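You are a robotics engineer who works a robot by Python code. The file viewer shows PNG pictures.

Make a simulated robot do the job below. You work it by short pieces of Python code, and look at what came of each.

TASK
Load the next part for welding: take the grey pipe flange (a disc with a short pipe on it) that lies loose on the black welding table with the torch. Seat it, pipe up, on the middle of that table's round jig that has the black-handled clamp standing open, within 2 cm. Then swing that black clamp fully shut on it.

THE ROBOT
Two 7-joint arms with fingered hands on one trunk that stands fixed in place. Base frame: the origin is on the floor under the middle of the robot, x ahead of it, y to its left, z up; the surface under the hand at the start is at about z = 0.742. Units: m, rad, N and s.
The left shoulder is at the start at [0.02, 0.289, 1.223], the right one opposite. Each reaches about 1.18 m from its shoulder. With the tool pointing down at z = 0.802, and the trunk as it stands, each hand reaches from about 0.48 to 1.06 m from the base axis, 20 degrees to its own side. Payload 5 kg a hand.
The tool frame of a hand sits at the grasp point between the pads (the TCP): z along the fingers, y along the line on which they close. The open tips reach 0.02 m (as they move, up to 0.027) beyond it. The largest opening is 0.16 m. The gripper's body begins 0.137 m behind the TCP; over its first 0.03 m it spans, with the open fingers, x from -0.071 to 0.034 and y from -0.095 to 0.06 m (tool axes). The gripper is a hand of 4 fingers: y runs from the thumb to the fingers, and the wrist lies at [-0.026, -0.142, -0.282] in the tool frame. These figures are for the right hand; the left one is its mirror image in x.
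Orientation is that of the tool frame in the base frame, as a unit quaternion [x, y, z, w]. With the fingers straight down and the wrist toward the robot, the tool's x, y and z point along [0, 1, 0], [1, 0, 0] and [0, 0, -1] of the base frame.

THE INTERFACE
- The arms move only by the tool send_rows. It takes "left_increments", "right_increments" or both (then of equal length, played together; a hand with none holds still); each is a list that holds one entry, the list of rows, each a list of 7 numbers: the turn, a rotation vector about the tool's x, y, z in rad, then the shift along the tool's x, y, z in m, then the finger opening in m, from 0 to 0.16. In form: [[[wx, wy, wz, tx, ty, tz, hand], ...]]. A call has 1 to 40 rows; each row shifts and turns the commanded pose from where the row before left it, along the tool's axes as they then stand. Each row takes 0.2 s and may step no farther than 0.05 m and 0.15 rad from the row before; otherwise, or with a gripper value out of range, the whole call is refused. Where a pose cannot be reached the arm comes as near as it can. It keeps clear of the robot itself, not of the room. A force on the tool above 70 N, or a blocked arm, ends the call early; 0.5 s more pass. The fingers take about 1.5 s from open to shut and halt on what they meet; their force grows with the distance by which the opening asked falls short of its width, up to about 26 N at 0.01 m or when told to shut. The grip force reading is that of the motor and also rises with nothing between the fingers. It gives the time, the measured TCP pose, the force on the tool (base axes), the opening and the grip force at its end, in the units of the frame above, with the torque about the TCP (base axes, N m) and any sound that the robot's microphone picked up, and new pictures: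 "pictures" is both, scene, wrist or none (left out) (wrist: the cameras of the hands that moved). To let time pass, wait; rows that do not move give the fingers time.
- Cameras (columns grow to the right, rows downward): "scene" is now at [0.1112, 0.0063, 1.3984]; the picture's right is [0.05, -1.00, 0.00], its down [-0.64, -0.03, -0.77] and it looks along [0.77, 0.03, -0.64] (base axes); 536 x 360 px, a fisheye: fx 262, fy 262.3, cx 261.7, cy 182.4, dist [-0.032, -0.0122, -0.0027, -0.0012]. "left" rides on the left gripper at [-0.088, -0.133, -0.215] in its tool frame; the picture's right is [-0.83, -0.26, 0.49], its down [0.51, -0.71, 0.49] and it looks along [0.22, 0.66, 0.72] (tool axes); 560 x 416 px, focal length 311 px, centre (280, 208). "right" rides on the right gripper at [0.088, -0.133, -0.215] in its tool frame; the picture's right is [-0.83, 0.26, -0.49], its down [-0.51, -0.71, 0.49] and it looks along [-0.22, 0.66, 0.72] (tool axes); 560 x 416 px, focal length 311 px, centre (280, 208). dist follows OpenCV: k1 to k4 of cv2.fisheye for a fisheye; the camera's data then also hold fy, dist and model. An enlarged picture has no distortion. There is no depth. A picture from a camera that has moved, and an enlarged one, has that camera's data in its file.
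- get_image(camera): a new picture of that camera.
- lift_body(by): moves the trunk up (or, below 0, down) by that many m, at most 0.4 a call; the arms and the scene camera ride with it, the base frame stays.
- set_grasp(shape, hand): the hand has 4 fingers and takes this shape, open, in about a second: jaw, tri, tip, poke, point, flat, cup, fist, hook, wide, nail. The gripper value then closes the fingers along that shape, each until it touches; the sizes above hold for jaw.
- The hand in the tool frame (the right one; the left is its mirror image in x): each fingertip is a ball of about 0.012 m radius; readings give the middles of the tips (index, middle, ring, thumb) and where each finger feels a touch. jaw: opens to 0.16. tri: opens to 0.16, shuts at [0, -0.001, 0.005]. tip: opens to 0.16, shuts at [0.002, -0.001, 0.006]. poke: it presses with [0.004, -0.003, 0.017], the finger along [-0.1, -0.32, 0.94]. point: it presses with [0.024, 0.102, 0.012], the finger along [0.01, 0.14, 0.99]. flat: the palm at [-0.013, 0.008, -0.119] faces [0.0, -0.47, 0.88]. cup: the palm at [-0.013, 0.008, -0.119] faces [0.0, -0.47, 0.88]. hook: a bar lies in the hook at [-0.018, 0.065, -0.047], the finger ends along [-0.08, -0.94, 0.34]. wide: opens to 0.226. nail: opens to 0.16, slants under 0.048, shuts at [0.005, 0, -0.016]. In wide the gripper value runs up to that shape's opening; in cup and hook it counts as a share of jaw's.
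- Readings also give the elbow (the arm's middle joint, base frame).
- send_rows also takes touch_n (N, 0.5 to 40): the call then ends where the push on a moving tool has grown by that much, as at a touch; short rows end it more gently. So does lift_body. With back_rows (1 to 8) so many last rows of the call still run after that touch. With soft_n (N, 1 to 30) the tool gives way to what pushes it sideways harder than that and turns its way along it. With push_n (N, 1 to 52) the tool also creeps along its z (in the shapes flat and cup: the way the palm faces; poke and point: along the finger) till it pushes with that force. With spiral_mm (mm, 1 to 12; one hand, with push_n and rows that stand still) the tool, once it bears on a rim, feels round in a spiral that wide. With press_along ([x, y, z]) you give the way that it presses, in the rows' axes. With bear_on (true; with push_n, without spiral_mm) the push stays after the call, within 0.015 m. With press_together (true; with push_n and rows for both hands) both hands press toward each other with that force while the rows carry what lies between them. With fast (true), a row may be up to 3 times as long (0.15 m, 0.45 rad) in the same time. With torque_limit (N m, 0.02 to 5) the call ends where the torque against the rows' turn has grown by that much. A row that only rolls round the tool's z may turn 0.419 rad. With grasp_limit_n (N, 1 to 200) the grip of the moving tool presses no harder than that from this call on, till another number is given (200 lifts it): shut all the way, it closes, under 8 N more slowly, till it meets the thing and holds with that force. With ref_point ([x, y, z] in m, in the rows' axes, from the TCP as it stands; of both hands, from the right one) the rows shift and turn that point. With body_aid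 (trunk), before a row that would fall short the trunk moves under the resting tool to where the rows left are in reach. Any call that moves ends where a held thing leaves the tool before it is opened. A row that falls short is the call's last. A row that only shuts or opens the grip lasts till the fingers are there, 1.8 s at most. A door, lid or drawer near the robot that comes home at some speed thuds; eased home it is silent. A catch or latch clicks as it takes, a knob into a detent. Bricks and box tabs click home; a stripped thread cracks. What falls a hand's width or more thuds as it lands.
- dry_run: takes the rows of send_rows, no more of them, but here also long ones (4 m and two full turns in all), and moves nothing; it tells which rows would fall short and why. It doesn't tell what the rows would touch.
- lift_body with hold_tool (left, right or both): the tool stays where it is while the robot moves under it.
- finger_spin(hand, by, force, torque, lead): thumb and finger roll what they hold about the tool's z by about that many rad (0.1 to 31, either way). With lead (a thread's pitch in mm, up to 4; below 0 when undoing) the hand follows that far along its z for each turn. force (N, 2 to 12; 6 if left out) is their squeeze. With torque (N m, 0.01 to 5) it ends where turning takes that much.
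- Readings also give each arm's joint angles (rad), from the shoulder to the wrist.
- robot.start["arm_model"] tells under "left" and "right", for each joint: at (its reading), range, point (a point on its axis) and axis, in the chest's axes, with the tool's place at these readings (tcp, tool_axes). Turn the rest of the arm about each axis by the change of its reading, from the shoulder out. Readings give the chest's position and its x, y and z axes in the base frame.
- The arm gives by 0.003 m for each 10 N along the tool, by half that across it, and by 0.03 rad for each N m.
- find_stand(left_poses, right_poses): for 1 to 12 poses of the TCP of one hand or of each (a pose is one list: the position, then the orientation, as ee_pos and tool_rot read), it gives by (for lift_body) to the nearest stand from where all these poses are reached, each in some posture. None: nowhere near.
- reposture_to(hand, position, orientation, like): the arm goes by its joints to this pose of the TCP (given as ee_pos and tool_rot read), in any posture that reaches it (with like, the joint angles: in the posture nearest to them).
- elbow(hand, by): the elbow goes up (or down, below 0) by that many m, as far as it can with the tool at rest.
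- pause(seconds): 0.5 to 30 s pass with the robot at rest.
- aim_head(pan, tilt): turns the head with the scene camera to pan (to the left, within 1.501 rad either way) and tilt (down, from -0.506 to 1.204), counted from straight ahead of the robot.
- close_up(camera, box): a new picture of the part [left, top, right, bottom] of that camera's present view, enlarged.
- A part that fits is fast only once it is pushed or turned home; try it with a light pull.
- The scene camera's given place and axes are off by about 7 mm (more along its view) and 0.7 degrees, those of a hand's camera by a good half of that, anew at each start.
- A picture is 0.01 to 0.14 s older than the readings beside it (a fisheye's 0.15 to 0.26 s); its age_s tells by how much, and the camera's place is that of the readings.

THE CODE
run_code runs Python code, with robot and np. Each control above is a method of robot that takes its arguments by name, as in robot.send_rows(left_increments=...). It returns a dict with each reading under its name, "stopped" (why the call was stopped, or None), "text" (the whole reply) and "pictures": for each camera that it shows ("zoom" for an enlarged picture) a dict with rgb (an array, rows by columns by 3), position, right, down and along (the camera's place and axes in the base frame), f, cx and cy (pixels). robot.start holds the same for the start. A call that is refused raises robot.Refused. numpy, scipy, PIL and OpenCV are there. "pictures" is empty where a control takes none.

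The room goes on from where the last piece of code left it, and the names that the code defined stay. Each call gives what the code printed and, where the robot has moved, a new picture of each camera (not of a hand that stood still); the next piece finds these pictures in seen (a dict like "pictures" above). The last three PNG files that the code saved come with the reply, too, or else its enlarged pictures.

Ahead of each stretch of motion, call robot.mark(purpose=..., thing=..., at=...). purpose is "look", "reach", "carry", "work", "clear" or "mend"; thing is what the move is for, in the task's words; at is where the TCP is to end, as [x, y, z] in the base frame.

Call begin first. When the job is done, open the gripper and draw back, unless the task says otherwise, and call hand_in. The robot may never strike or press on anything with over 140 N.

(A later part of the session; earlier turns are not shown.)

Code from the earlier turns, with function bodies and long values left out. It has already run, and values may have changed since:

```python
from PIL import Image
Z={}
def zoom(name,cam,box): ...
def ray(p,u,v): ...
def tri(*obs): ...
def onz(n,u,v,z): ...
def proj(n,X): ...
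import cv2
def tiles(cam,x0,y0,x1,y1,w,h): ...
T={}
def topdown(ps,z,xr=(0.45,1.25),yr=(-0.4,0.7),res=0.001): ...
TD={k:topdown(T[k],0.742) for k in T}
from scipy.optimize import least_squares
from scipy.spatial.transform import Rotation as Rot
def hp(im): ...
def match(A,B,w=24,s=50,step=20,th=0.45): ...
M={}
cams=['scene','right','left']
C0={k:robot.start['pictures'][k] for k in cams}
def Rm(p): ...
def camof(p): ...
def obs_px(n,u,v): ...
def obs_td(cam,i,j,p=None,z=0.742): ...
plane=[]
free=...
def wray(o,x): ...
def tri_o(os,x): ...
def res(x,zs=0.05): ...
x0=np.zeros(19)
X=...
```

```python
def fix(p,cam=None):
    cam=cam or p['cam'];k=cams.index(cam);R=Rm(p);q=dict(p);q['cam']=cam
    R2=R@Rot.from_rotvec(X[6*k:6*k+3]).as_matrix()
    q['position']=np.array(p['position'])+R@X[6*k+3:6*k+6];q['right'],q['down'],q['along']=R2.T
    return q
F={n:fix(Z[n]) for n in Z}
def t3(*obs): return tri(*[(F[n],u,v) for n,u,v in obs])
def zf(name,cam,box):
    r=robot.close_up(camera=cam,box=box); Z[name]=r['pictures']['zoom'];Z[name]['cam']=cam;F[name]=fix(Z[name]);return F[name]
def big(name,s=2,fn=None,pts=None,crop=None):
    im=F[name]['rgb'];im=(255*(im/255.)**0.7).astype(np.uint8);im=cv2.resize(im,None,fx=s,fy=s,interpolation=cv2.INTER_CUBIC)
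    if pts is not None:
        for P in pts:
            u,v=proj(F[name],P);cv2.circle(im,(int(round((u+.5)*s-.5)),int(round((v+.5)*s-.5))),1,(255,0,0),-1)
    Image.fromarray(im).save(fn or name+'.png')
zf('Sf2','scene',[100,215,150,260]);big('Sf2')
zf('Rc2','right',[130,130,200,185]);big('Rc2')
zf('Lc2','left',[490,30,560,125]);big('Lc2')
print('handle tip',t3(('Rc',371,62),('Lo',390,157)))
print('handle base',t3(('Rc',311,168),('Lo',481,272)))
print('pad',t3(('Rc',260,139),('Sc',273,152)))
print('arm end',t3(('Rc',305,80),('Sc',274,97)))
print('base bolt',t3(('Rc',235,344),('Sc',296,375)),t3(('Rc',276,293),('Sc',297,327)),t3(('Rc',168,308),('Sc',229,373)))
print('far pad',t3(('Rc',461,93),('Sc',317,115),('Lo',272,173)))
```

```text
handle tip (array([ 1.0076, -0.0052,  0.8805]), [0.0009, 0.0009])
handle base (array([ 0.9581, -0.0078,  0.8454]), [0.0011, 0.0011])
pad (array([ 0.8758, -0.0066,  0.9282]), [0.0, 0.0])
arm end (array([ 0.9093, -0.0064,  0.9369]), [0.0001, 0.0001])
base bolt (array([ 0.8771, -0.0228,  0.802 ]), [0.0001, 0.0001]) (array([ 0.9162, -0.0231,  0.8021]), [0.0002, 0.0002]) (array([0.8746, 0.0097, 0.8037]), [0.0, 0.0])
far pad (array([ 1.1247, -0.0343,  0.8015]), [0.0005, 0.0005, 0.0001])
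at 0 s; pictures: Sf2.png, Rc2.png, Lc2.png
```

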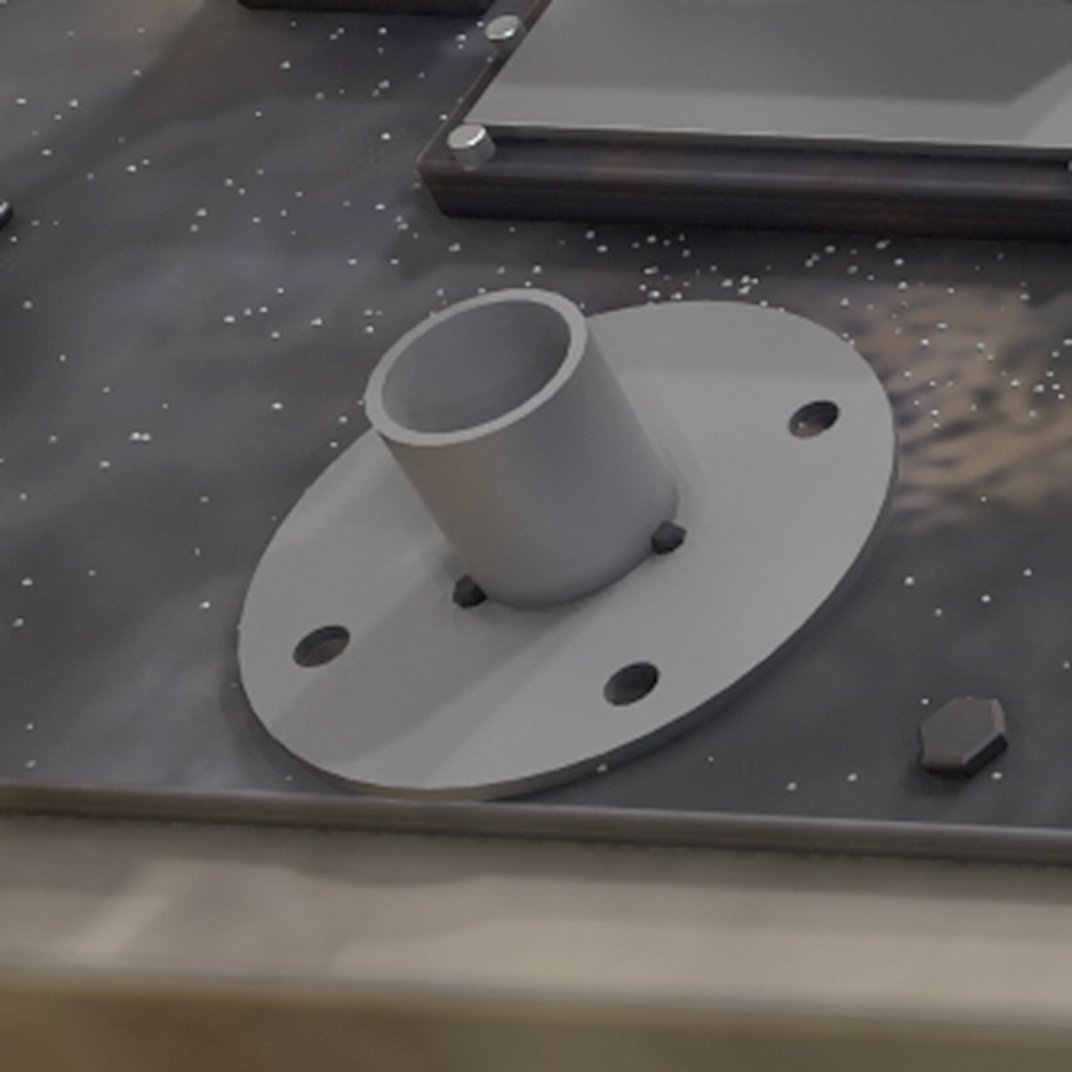

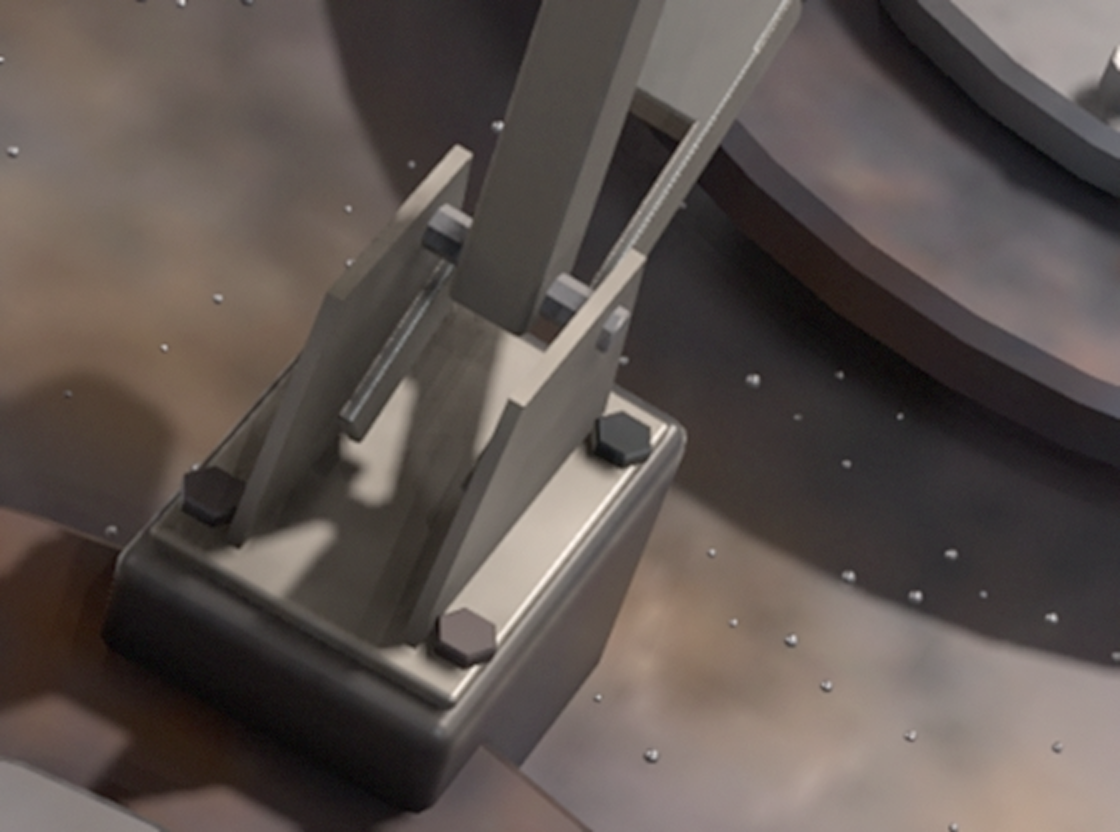

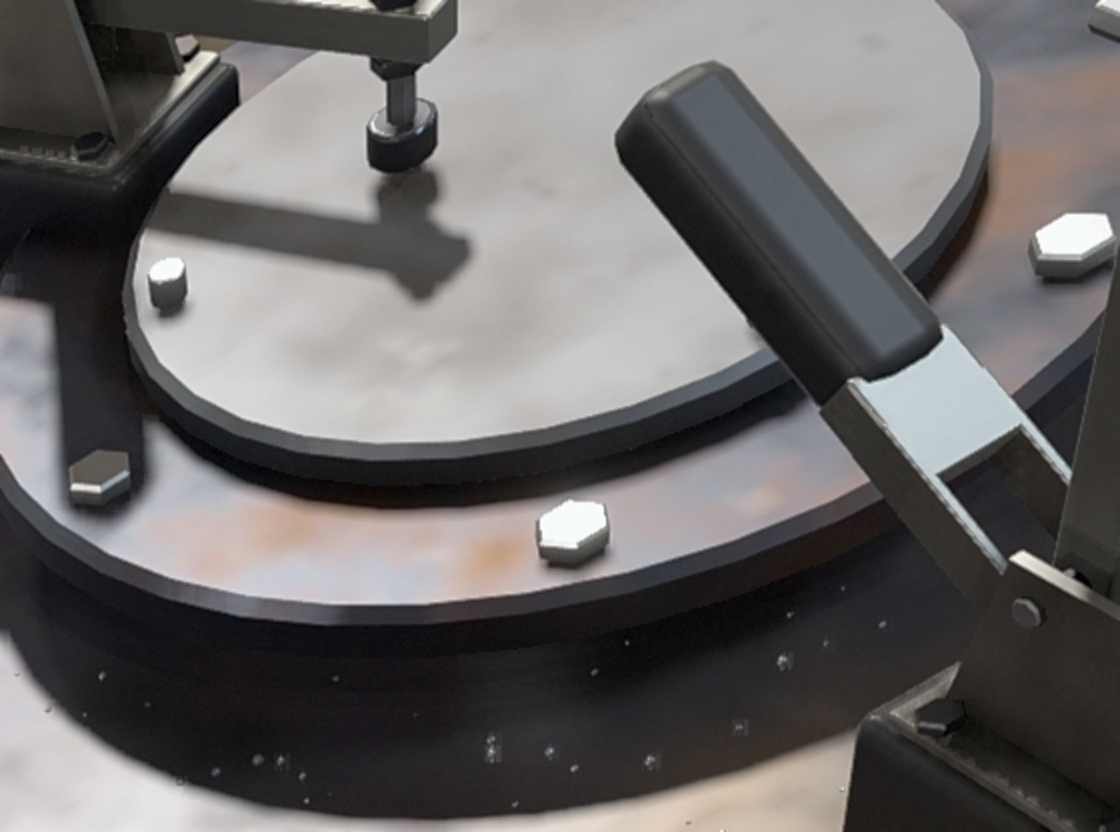

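```python
def h2(u,v): return ((u+.5)/2-.5,(v+.5)/2-.5)
def fitc(P):
    P=np.array(P)[:,:2];A=np.c_[2*P,np.ones(len(P))];s=np.linalg.lstsq(A,(P**2).sum(1),rcond=None)[0]
    r=np.sqrt(s[2]+s[0]**2+s[1]**2);return np.round(s[:2],4),round(r,4),np.round(np.linalg.norm(P-s[:2],axis=1)-r,4)
rim=[(238,640),(300,498),(720,301),(640,307),(850,346),(893,430),(860,545),(765,655),(600,750),(420,790),(280,737)]
pipe=[(366,400),(410,330),(520,289),(570,302),(588,340),(545,403),(430,445),(380,432)]
for z in (0.747,0.749,0.751): print(z,fitc([onz(F['Sf2'],*h2(*p),z) for p in rim]))
for z in (0.795,0.80,0.805,0.81): print(z,fitc([onz(F['Sf2'],*h2(*p),z) for p in pipe]))
print('holes',[onz(F['Sf2'],*h2(*p),0.749) for p in [(321,646),(631,684),(813,418)]])
print('tacks',[onz(F['Sf2'],*h2(*p),0.751) for p in [(468,592),(668,537)]])
# jig plate
for z in (0.787,0.789,0.791,0.793):
  print(z,fitc([onz(F['Rj'],*p,z) for p in [(141,180),(280,70),(435,185),(270,299),(180,268),(390,258)]])[:2],fitc([onz(F['Sj'],*p,z) for p in [(118,220),(260,123),(401,225),(260,316),(160,288),(360,288)]])[:2])
def ony(n,u,v,y):
    o,d=ray(F[n],u,v);return np.round(o+d*(y-o[1])/d[1],4)
print('arm pivot',ony('Rc2',*h2(613,330),-0.0066-0.0135),ony('Lc2',*h2(1027,612),-0.0066+0.0135))
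print('plate corner',t3(('Rc2',*h2(460,148)),('Lc2',*h2(1015,555))))
print('handle foot',ony('Rc2',*h2(347,415),0.001),ony('Rc2',*h2(357,438),0.001))
print('handle edge L',[ony('Lc2',*h2(*p),0.002) for p in [(850,380),(822,408),(1003,570),(985,620)]])
print('handle edge R',[ony('Rc2',*h2(*p),-0.015) for p in [(785,5),(800,12),(600,285)]])
print('grip',[ony('Lc2',*h2(*p),0.001) for p in [(645,97),(616,140),(860,378),(825,402)]])
print('grip far',[ony('Lc2',*h2(*p),-0.014) for p in [(718,62),(942,330)]])
zf('Lr','left',[275,115,355,205]);big('Lr')
zf('Rr','right',[195,25,260,120]);big('Rr')
zf('Lr2','left',[260,240,360,350]);big('Lr2')
```

```text
0.747 (array([0.5779, 0.5101]), np.float64(0.0649), array([ 0.0001,  0.0002,  0.0001, -0.0003,  0.    ,  0.0003, -0.0001,
       -0.0001, -0.0004,  0.0007, -0.0005]))
0.749 (array([0.5765, 0.5086]), np.float64(0.0647), array([ 0.0001,  0.0001,  0.    , -0.0003,  0.0001,  0.0003, -0.0002,
        0.    , -0.0005,  0.0007, -0.0005]))
0.751 (array([0.5751, 0.507 ]), np.float64(0.0645), array([ 0.0002,  0.0002,  0.0001, -0.0004,  0.    ,  0.0004, -0.0001,
       -0.0001, -0.0005,  0.0007, -0.0005]))
0.795 (array([0.5833, 0.5155]), np.float64(0.0213), array([-0.0001,  0.0004, -0.    , -0.0004,  0.0001,  0.0003, -0.0002,
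       -0.    ]))
0.8 (array([0.5794, 0.5113]), np.float64(0.0211), array([-0.0001,  0.0003, -0.0001, -0.0003,  0.0001,  0.0002, -0.0002,
       -0.    ]))
0.805 (array([0.5755, 0.5071]), np.float64(0.0209), array([-0.0001,  0.0003, -0.0001, -0.0003,  0.0001,  0.0003, -0.0002,
       -0.    ]))
0.81 (array([0.5715, 0.5029]), np.float64(0.0208), array([-0.0001,  0.0003, -0.0001, -0.0003,  0.0001,  0.0003, -0.0002,
       -0.    ]))
holes [array([0.5437, 0.5463, 0.749 ]), array([0.5384, 0.4756, 0.749 ]), array([0.6092, 0.4707, 0.749 ])]
tacks [array([0.5575, 0.521 , 0.751 ]), array([0.5741, 0.4854, 0.751 ])]
0.787 (array([ 0.7614, -0.0043]), np.float64(0.0787)) (array([ 0.7647, -0.0068]), np.float64(0.0787))
0.789 (array([ 0.7605, -0.0048]), np.float64(0.0784)) (array([ 0.7625, -0.0067]), np.float64(0.0785))
0.791 (array([ 0.7595, -0.0052]), np.float64(0.0781)) (array([ 0.7604, -0.0067]), np.float64(0.0782))
0.793 (array([ 0.7585, -0.0056]), np.float64(0.0777)) (array([ 0.7583, -0.0067]), np.float64(0.0779))
arm pivot [ 0.9058 -0.0201  0.8322] [0.9063 0.0069 0.8307]
plate corner (array([0.9122, 0.0054, 0.839 ]), [0.0002, 0.0002])
handle foot [0.887  0.001  0.8152] [0.8931 0.001  0.8045]
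handle edge L [array([0.9537, 0.002 , 0.851 ]), array([0.959 , 0.002 , 0.8419]), array([0.9172, 0.002 , 0.8296]), array([0.9189, 0.002 , 0.8168])]
handle edge R [array([ 0.9514, -0.015 ,  0.8499]), array([ 0.96  , -0.015 ,  0.8416]), array([ 0.9132, -0.015 ,  0.8296])]
grip [array([1.0064e+00, 1.0000e-03, 8.8530e-01]), array([1.013e+00, 1.000e-03, 8.736e-01]), array([0.9528, 0.001 , 0.8512]), array([0.9597, 0.001 , 0.8422])]
grip far [array([ 1.0085, -0.014 ,  0.881 ]), array([ 0.9537, -0.014 ,  0.85  ])]
at 0 s; pictures: Lr.png, Rr.png, Lr2.png
```

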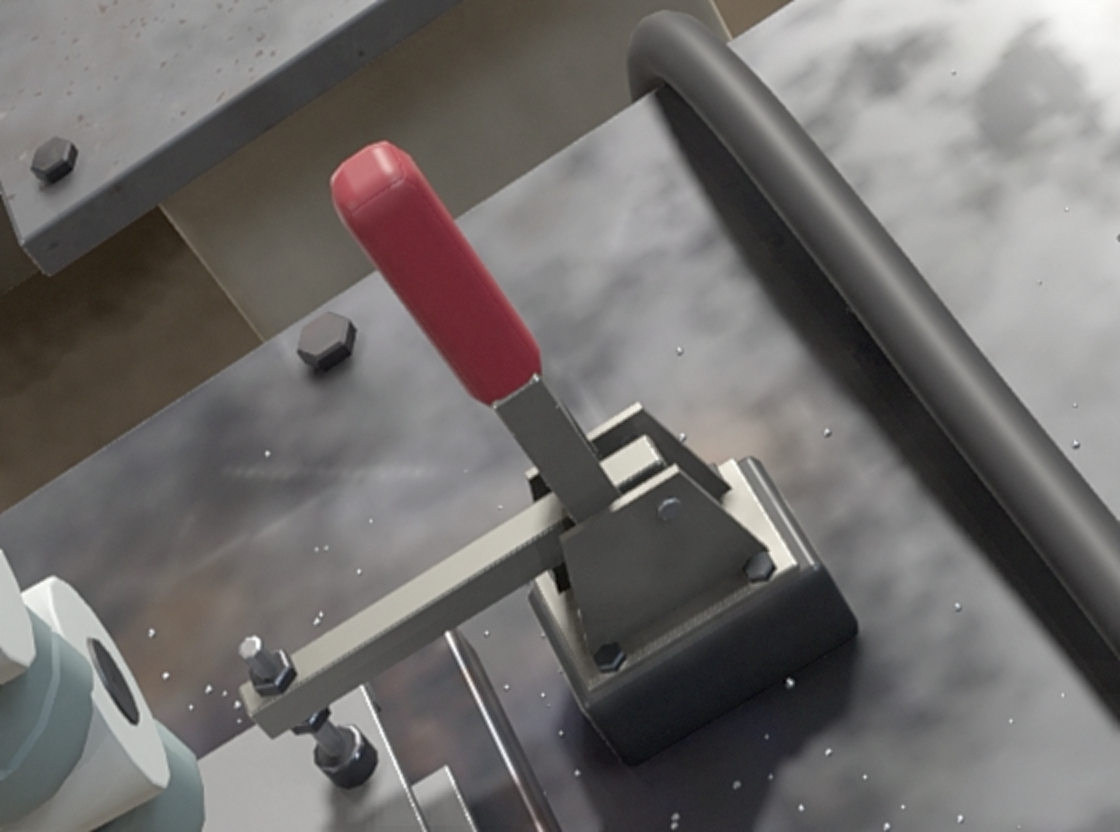

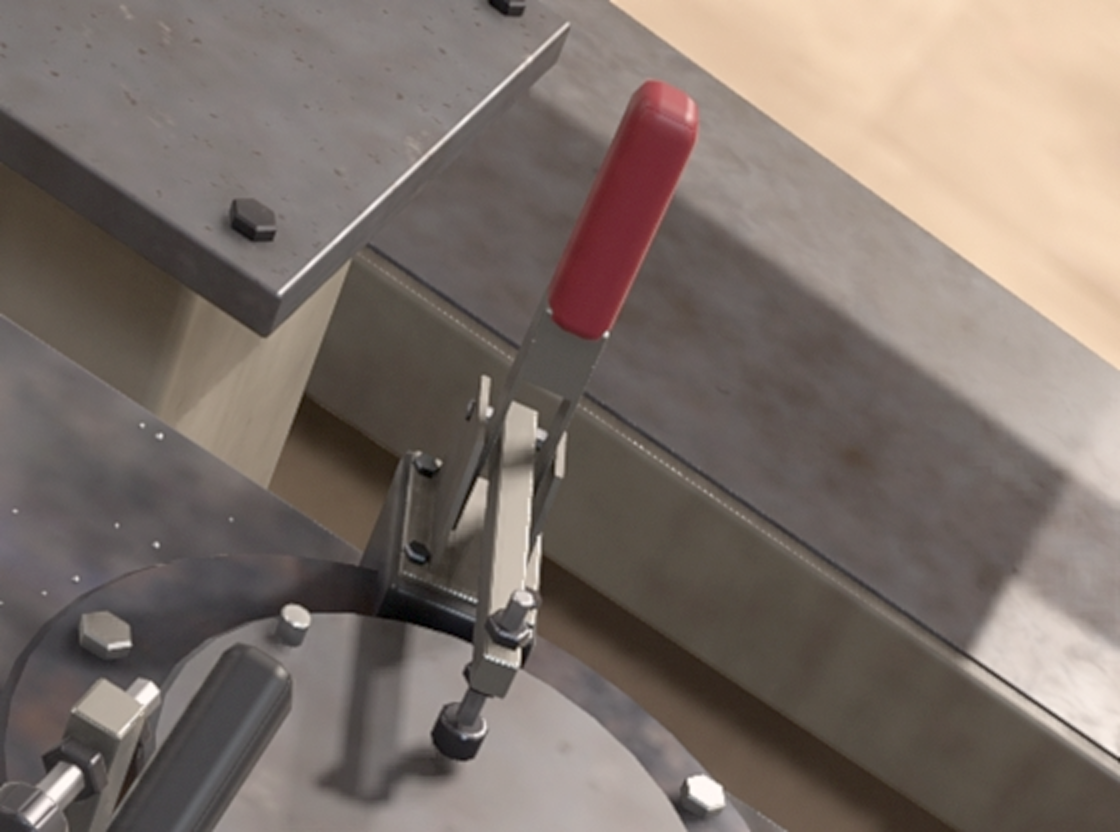

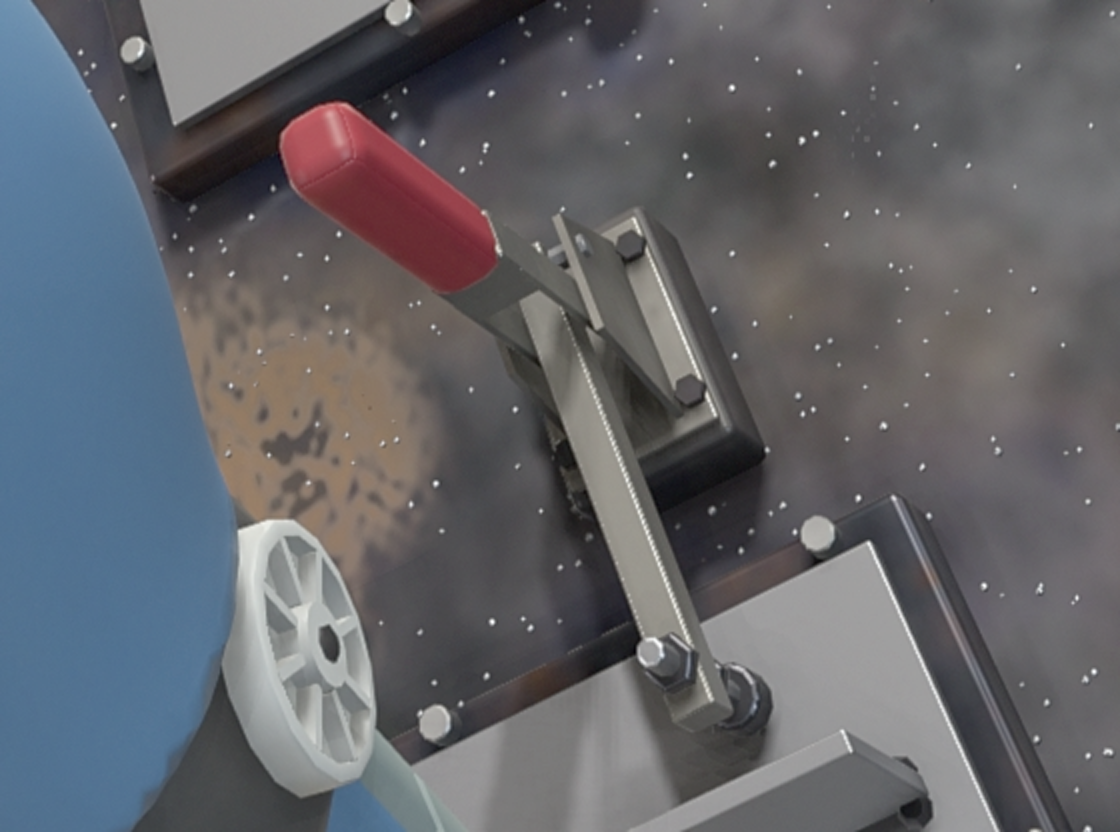

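```python
zf('Sr','scene',[160,118,210,172]);big('Sr')
zf('Sr2','scene',[258,102,300,152]);big('Sr2')
zf('Sl','scene',[90,145,180,230]);big('Sl')
```

```text
at 0 s; pictures: Sr.png, Sr2.png, Sl.png
```

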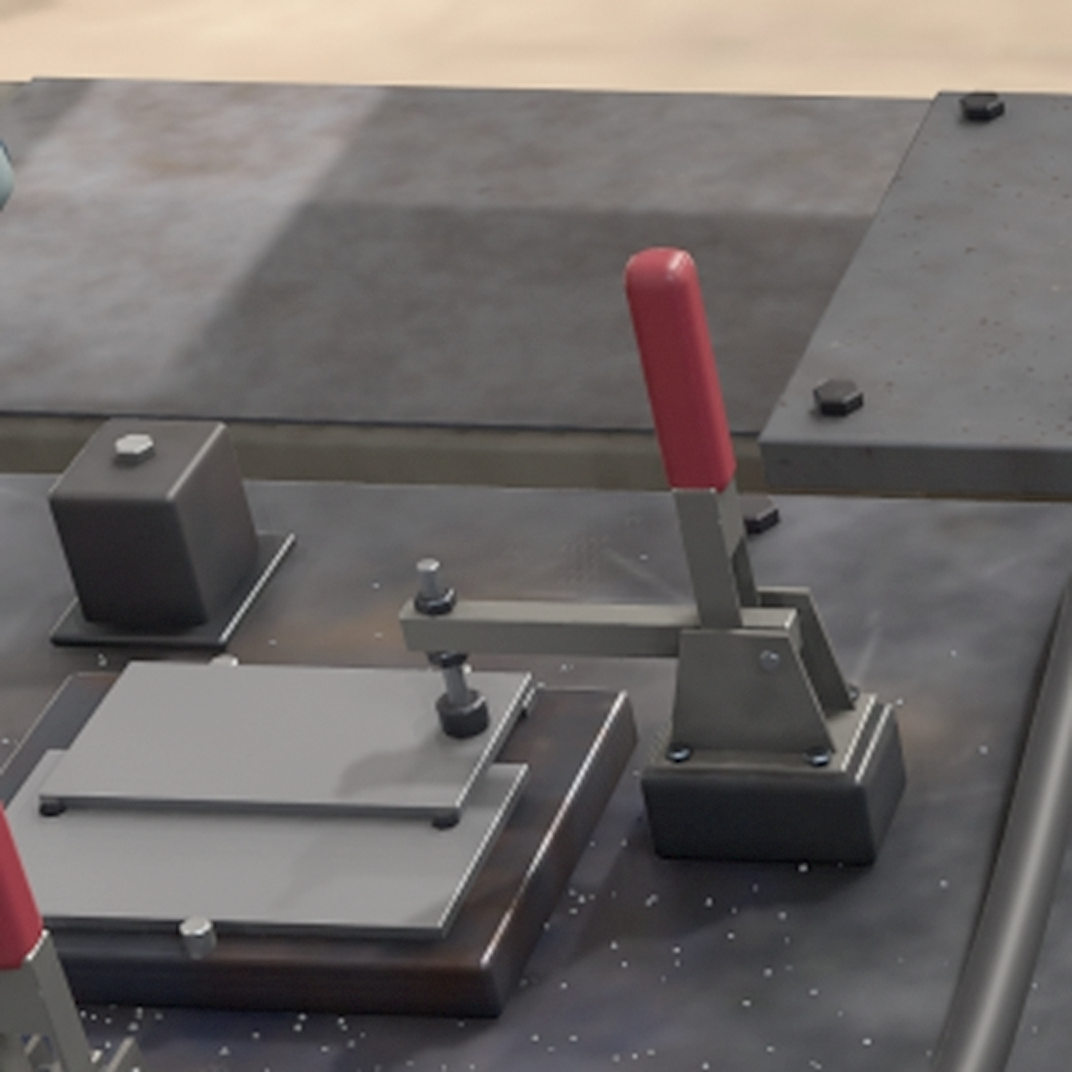

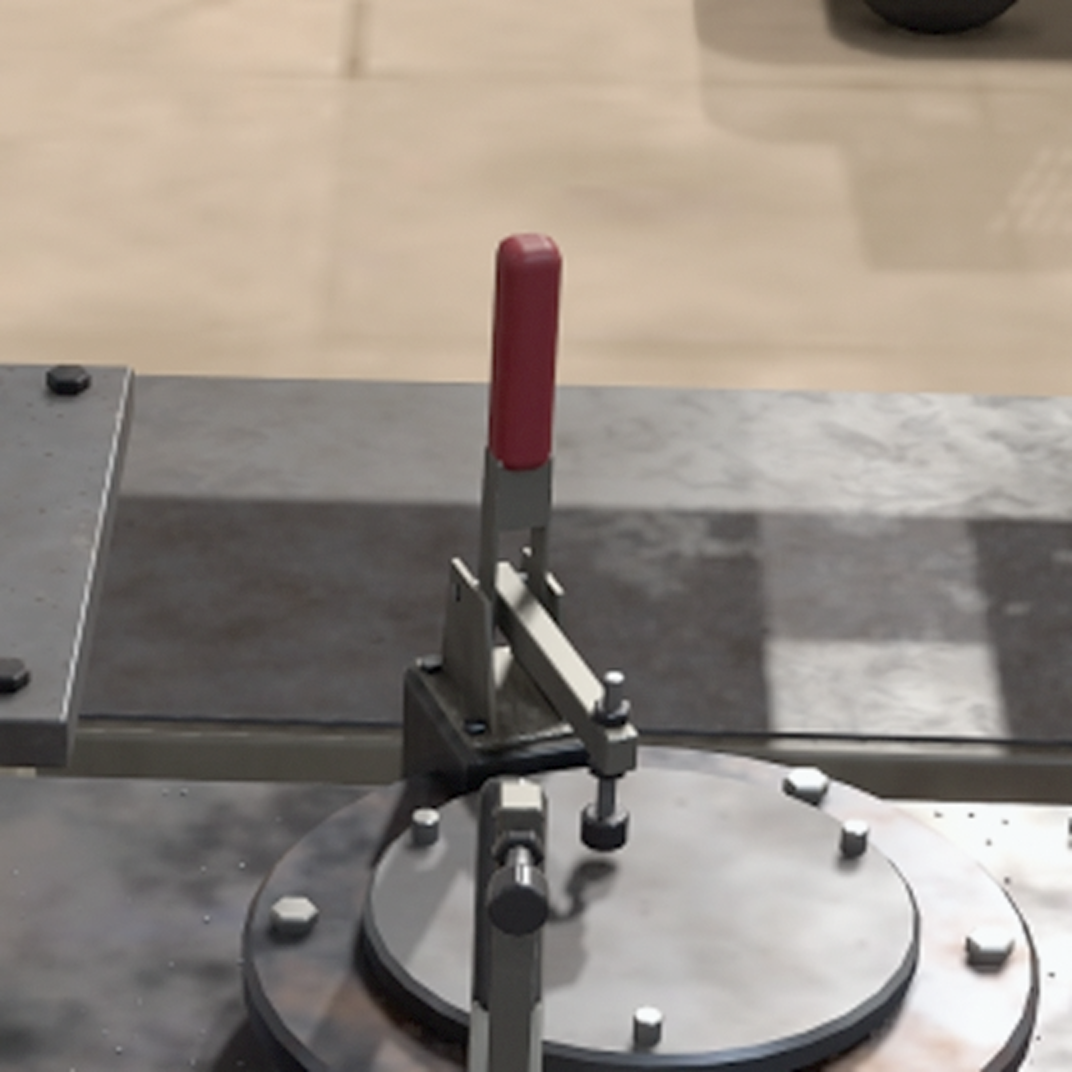

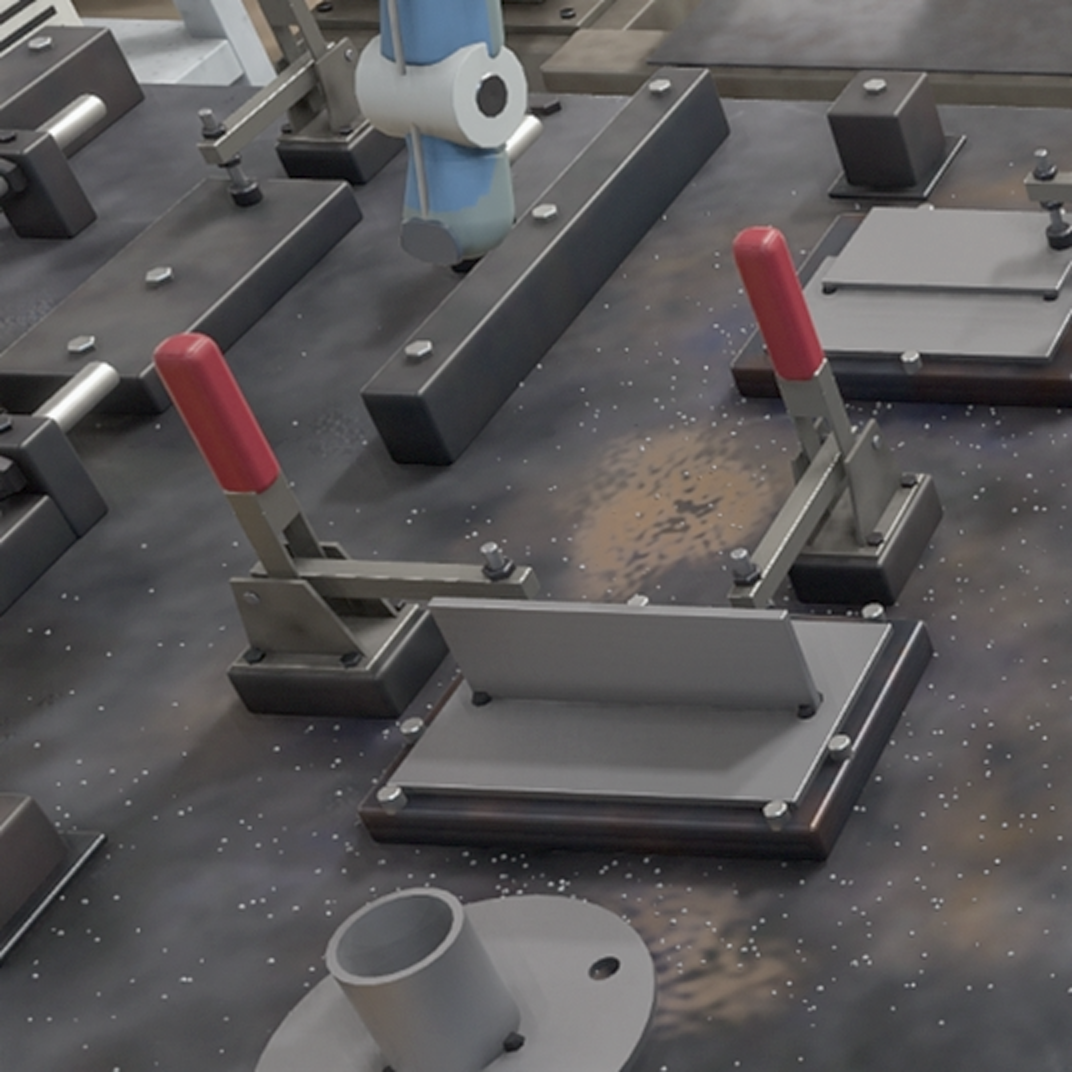

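```python
def T3(*obs): return tri(*[(F[n],*h2(u,v)) for n,u,v in obs])
print('side clamp: tip',T3(('Sr',661,262),('Lr',372,172)))
print(' grip base corners',T3(('Sr',673,489),('Lr',494,405)),T3(('Sr',718,490),('Lr',538,376)))
print(' arm pin',T3(('Sr',769,659),('Lr',669,509)))
print(' bolts',T3(('Sr',679,750),('Lr',609,655)),T3(('Sr',819,754),('Lr',760,565)))
print(' spindle top',T3(('Sr',428,565),('Lr',250,647)))
print('far clamp: tip',T3(('Sr2',530,241),('Rr',668,98)),' base',T3(('Sr2',497,460),('Rr',549,312)),T3(('Sr2',551,457),('Rr',608,335)))
print(' spindle',T3(('Sr2',614,677),('Rr',522,598)),' bolts',T3(('Sr2',429,662),('Rr',428,463)),T3(('Sr2',474,725),('Rr',418,549)))
print('near red tip',T3(('Sl',757,238),('Lr2',316,140)))
print('plate top',T3(('Sl',786,612),('Lr2',845,733)))
def Ryaw(psi):
    y=np.array([np.cos(psi),np.sin(psi),0]);z=np.array([0,0,-1.]);return np.stack([np.cross(y,z),y,z],1)
def rows_to(p0,R0,poses):
    rows=[]
    for p,R,g in poses:
        w=Rot.from_matrix(R0.T@R).as_rotvec();t=R0.T@(np.array(p)-p0)
        rows.append([*map(float,w),*map(float,t),float(g)]);p0,R0=np.array(p),R
    return rows
st=robot.start
pL=np.array(st['left_ee_pos']);RL=Rot.from_quat(st['left_tool_rot']).as_matrix()
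Ry=lambda a:Rot.from_rotvec([0,a,0]).as_matrix()
R90=Ryaw(-np.pi/2)
plan=[([0.575,0.506,0.87],Ryaw(0),.09),([0.575,0.506,0.785],Ryaw(0),.09),([0.575,0.506,0.87],Ryaw(0),.09),([0.65,0.25,0.89],Ryaw(-.8),.09),([0.757,-0.005,0.87],R90,.09),([0.757,-0.005,0.83],R90,.09),([0.77,-0.005,0.98],R90,.09),([0.985,-0.005,0.97],R90,.09),([0.985,-0.005,0.865],R90,.09),([0.947,-0.005,0.903],Ry(-.52)@R90,.09),([0.894,-0.005,0.917],Ry(-1.05)@R90,.09)]
print(robot.dry_run(left_increments=[rows_to(pL,RL,plan)])['text'])
```

```text
side clamp: tip (array([1.0565, 0.3564, 0.9215]), [0.0, 0.0])
 grip base corners (array([1.048 , 0.362 , 0.8584]), [0.0, 0.0]) (array([1.0506, 0.3508, 0.8567]), [0.0004, 0.0004])
 arm pin (array([1.0432, 0.3426, 0.808 ]), [0.0003, 0.0003])
 bolts (array([1.0409, 0.3724, 0.7785]), [0.0, 0.0]) (array([1.0407, 0.3322, 0.7788]), [0.0001, 0.0001])
 spindle top (array([1.0568, 0.4395, 0.8268]), [0.0001, 0.0001])
far clamp: tip (array([ 1.1966, -0.0062,  0.9486]), [0.0002, 0.0002])  base (array([1.1966e+00, 2.0000e-04, 8.8110e-01]), [0.001, 0.001]) (array([ 1.2059, -0.0151,  0.879 ]), [0.0, 0.0])
 spindle (array([ 1.124 , -0.0345,  0.8512]), [0.0003, 0.0003])  bolts (array([1.2233, 0.0191, 0.8009]), [0.0004, 0.0004]) (array([1.1838, 0.0048, 0.8018]), [0.0002, 0.0002])
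near red tip (array([0.8394, 0.4634, 0.915 ]), [0.0, 0.0])
plate top (array([0.728 , 0.4331, 0.8176]), [0.0, 0.0])
left hand would fall short: row 8, 9, 10 (row 8: the arm is stretched; short by 0.138 m and 0.0 rad; another posture of the arm reaches the last pose; with body_aid the robot looks for a place from which the rows are in reach)
left fingertips at the last pose, as now bent (base frame): [[0.891, -0.096, 0.906], [0.906, -0.097, 0.931], [0.916, -0.099, 0.96], [0.894, 0.088, 0.917]]
at 0 s; pictures: scene
```

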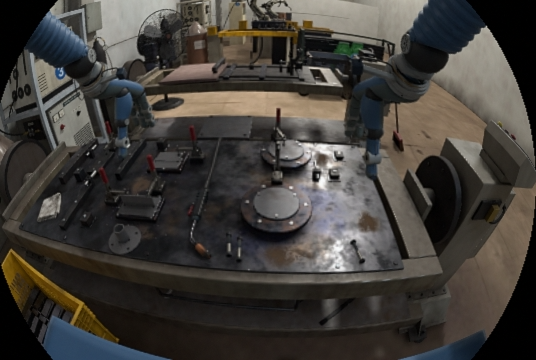

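```python
from scipy.spatial.transform import Slerp
from scipy.interpolate import CubicSpline, PchipInterpolator
last=robot.start
def pose(r=None,h='left'):
    r=r or last
    return np.array(r[h+'_ee_pos']),Rot.from_quat(r[h+'_tool_rot']).as_matrix()
def path(p0,R0,g0,way,v=0.035,w=0.11,ease=True,nmin=2):
    """way: list of (p,R,g); smooth spline, eased ends"""
    P=[p0]+[np.array(x[0],float) for x in way];Rs=[R0]+[x[1] for x in way];G=[g0]+[x[2] for x in way]
    rv=[Rot.from_matrix(R@R0.T).as_rotvec() for R in Rs]
    s=[0]
    for i in range(1,len(P)): s.append(s[-1]+max(np.linalg.norm(P[i]-P[i-1])/v,Rot.from_matrix(Rs[i]@Rs[i-1].T).magnitude()/w,1e-3))
    f=PchipInterpolator(s,np.c_[np.array(P),np.array(rv),G])
    n=max(nmin,int(np.ceil(s[-1]))+(2 if ease else 0))
    while True:
        wts=np.ones(n)
        if ease and n>=5: wts[0]=wts[-1]=0.35;wts[1]=wts[-2]=0.75
        ss=np.cumsum(wts)/wts.sum()*s[-1]
        poses=[(q[:3],Rot.from_rotvec(q[3:6]).as_matrix()@R0,float(np.clip(q[6],0,.16))) for q in f(ss)]
        rows=rows_to(p0,R0,poses);A=np.array(rows)
        if np.linalg.norm(A[:,:3],axis=1).max()<0.148 and np.linalg.norm(A[:,3:6],axis=1).max()<0.049: return rows,poses
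        n+=1
def show(r):
    print('stopped',r['stopped']);print(r['text'])
def go(way,g0,**k):
    global last
    kw={a:k.pop(a) for a in list(k) if a in('v','w','ease','nmin')}
    rows,poses=path(*pose(),g0,way,**kw)
    last=robot.send_rows(left_increments=[rows],**k);print(len(rows),'rows');show(last);return last
FC=np.array([0.5765,0.5086])
R0=Ryaw(0)
gp=np.r_[FC,0.785]-R0@np.array([0.003,0.0018,0])
robot.mark(purpose='reach',thing='grey pipe flange',at=gp.tolist())
go([(gp+[0,0,0.075],R0,0.09)],0.16)
zf('L1','left',[170,200,400,380]);big('L1')
zf('S1','scene',[75,150,175,265]);big('S1')
```

```text
10 rows
stopped None
clock: 3.4
left_ee_pos: [0.5727, 0.505, 0.8631]
left_tool_rot: [0.707, 0.707, 0.002, 0.0]
left_ft_force: [-0.3, -0.2, 0.6]
left_wrist_torque: [0.0, 0.0, -0.02]
left_opening: 0.0891
left_finger_force: 0.0
left_shape: jaw
left_fingertips: [[-0.01, 0.0565, 0.0058], [0.0182, 0.0584, 0.0058], [0.0484, 0.0579, 0.0003], [0.0005, -0.0583, 0.0052]]
left_joint angles: [2.594, 0.581, -0.304, 2.143, -0.321, 0.281, -0.337]
left_elbow: [0.2385, 0.5443, 1.5191]
right_ee_pos: [0.6384, -0.2064, 1.087]
right_tool_rot: [0.707, 0.707, -0.001, 0.0]
right_ft_force: [0.1, -0.5, 0.3]
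right_wrist_torque: [-0.02, -0.01, -0.01]
right_opening: 0.1595
right_finger_force: 0.0
right_shape: jaw
right_fingertips: [[0.011, 0.0909, 0.0057], [-0.019, 0.092, 0.0066], [-0.048, 0.093, 0.0007], [0.0004, -0.0925, 0.0032]]
right_joint angles: [2.871, -0.108, 0.058, 2.086, 0.141, -0.133, -0.019]
right_elbow: [0.1705, -0.2424, 1.6429]
left joints allow a turn about the tool's z of: [3.491, -1.222]
trunk travel left (down, up): [-0.225, 0.465]
chest position: [0.0066, 0.0033, 1.2234]
chest axes: [[1.0, 0.0, -0.0061], [0.0, 1.0, -0.0023], [0.0061, 0.0023, 1.0]]
head pan, tilt: [0.045, 0.691]
at 3 s; pictures: scene, left, L1.png, S1.png
```

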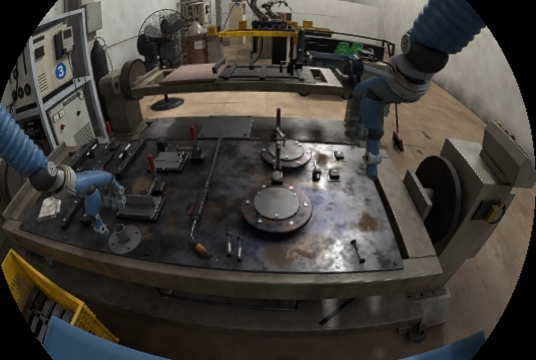

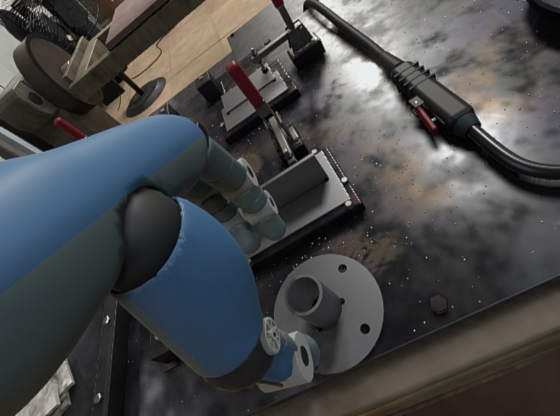

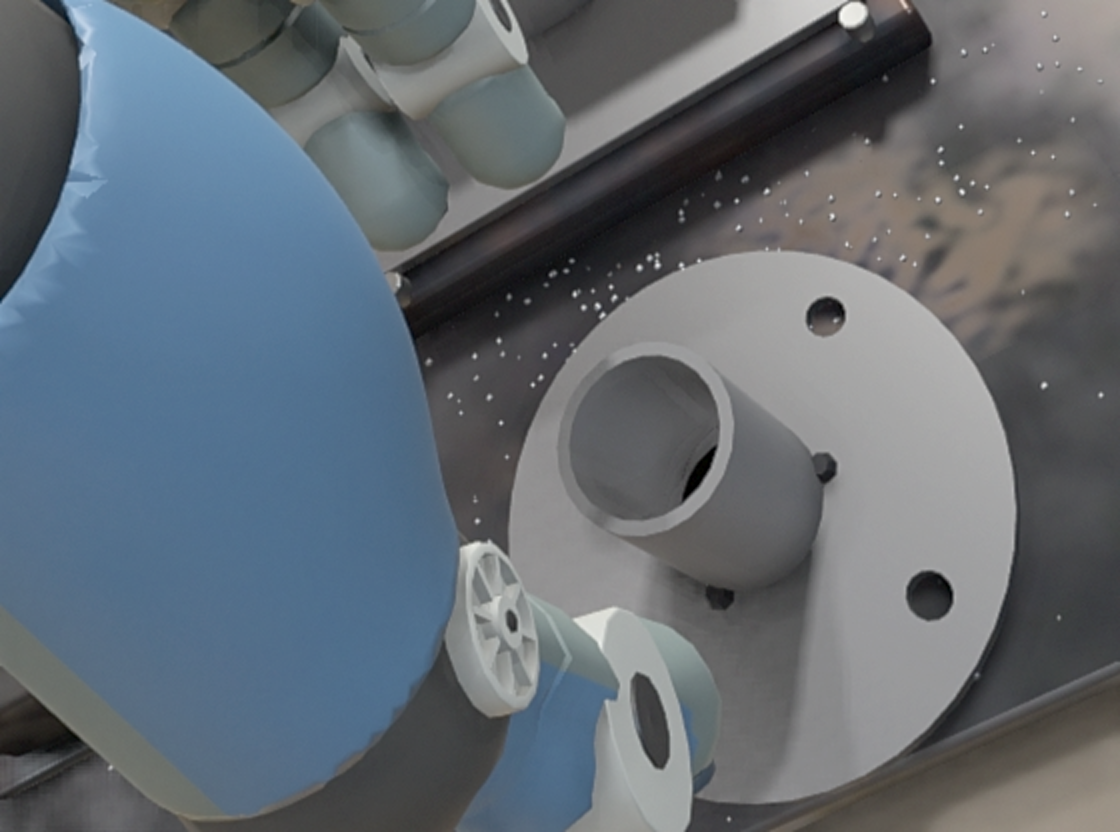

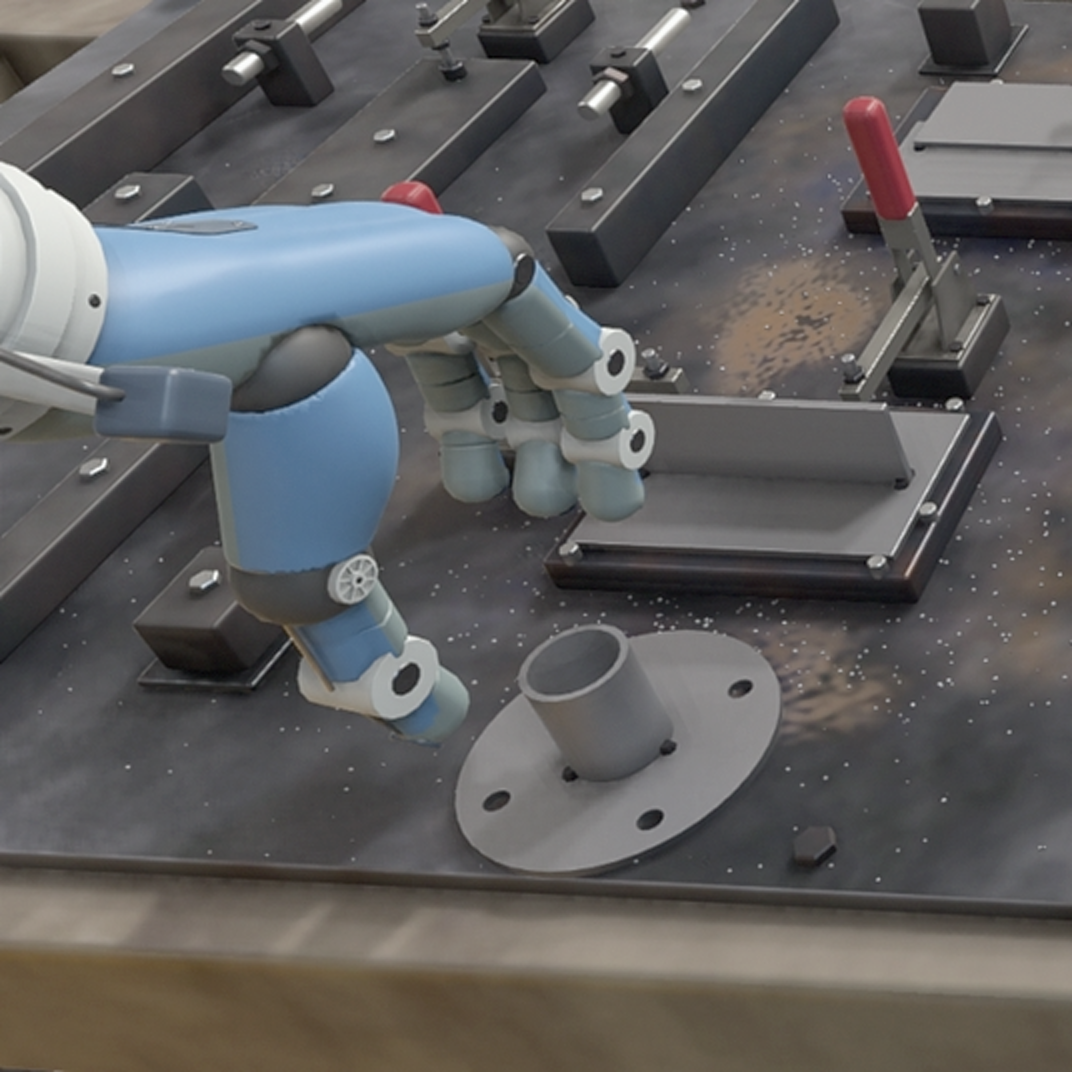

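```python
print('holes',T3(('L1',825,316),('Sf2',813,418)),T3(('L1',929,595),('Sf2',631,684)))
print('holes S1',T3(('L1',825,316),('S1',740,688)),T3(('L1',929,595),('S1',650,819)))
print('pin',T3(('L1',853,14),('S1',877,562)))
rimL=[(509,540),(560,385),(680,268),(775,250),(900,287),(990,400),(1016,515),(975,670),(900,757),(760,803)]
pipeL=[(558,445),(590,372),(660,342),(715,369),(734,425),(705,500),(640,535),(580,505)]
for z in (0.747,0.749,0.751,0.753): print(z,fitc([onz(F['L1'],*h2(*p),z) for p in rimL])[:2])
for z in (0.80,0.805,0.81): print(z,fitc([onz(F['L1'],*h2(*p),z) for p in pipeL])[:2])
p,R=pose();tips=[p+R@np.array(t) for t in last['left_fingertips']]
for n in ('S1','L1'):
    print(n,[np.round(proj(F[n],t)*2+.5) for t in tips],[round(2*F[n]['f']*0.012/((t-F[n]['position'])@F[n]['along'])) for t in tips])
print('cam in tool',R.T@(Z['L1']['position']-p), F['S1']['position'],Z['S1']['position'])
```

```text
holes (array([0.6089, 0.4706, 0.7492]), [0.0002, 0.0002]) (array([0.5385, 0.4759, 0.7487]), [0.0001, 0.0001])
holes S1 (array([0.6086, 0.4704, 0.75  ]), [0.0003, 0.0003]) (array([0.5382, 0.4756, 0.7499]), [0.0003, 0.0003])
pin (array([0.6703, 0.4267, 0.7702]), [0.0, 0.0])
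0.747 (array([0.5766, 0.5086]), np.float64(0.0652))
0.749 (array([0.5758, 0.508 ]), np.float64(0.0648))
0.751 (array([0.575 , 0.5074]), np.float64(0.0644))
0.753 (array([0.5741, 0.5069]), np.float64(0.0641))
0.8 (array([0.578 , 0.5093]), np.float64(0.021))
0.805 (array([0.5755, 0.5076]), np.float64(0.0206))
0.81 (array([0.573 , 0.5059]), np.float64(0.0203))
S1 [array([622., 485.]), array([561., 479.]), array([486., 468.]), array([436., 698.])] [28, 28, 28, 32]
L1 [array([508., 108.]), array([397., 166.]), array([270., 224.]), array([629., 673.])] [57, 56, 55, 75]
cam in tool [-0.08889231 -0.13489231 -0.21513477] [0.10854785 0.00568225 1.3991506 ] [0.11   0.0074 1.3985]
at 3 s; pictures: none, as the robot has not moved
```

```python
FC=np.array([0.5760,0.5082])
gp=np.r_[FC,0.783]-R0@np.array([0.004,0.0018,0])
rows,poses=path(*pose(),0.09,[(gp,R0,0.07)],v=0.025)
rows+=[[0,0,0,0,0,0,0.0]]
last=robot.send_rows(left_increments=[rows]);show(last)
zf('L2','left',[170,170,400,380]);big('L2')
zf('S2','scene',[75,170,165,265]);big('S2')
```

```text
stopped None
clock: 7.5
left_ee_pos: [0.5737, 0.503, 0.781]
left_tool_rot: [0.708, 0.706, -0.002, 0.001]
left_ft_force: [-2.0, 0.8, 0.0]
left_wrist_torque: [-0.04, -0.04, -0.02]
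left_opening: 0.0373
left_finger_force: 21.7
left_shape: jaw
left_fingertips: [[-0.0111, 0.0339, 0.0057], [0.0192, 0.0342, 0.0058], [0.0482, 0.0299, 0.0003], [-0.0014, -0.0241, 0.0035]]
left_touch: [[-0.0064, 0.0258, 0.006], [0.0143, 0.0249, 0.0062], -, [0.0004, -0.013, 0.0036]]
left_joint angles: [2.384, 0.644, -0.227, 2.08, -0.342, 0.398, -0.349]
left_elbow: [0.284, 0.562, 1.4584]
right_ee_pos: [0.6384, -0.2062, 1.087]
right_tool_rot: [0.707, 0.707, -0.001, 0.0]
right_ft_force: [-0.1, -0.2, -1.2]
right_wrist_torque: [0.0, -0.01, 0.0]
right_opening: 0.1595
right_finger_force: 0.1
right_shape: jaw
right_fingertips: [[0.011, 0.0909, 0.0057], [-0.019, 0.092, 0.0066], [-0.048, 0.093, 0.0007], [0.0004, -0.0925, 0.0032]]
right_joint angles: [2.871, -0.106, 0.058, 2.086, 0.141, -0.133, -0.019]
right_elbow: [0.1705, -0.2424, 1.6429]
left joints allow a turn about the tool's z of: [3.491, -6.283]
trunk travel left (down, up): [-0.225, 0.465]
chest position: [0.0068, 0.0036, 1.2234]
chest axes: [[1.0, 0.0001, -0.0062], [-0.0001, 1.0, -0.0025], [0.0062, 0.0025, 1.0]]
head pan, tilt: [0.045, 0.691]
at 8 s; pictures: scene, left, L2.png, S2.png
```

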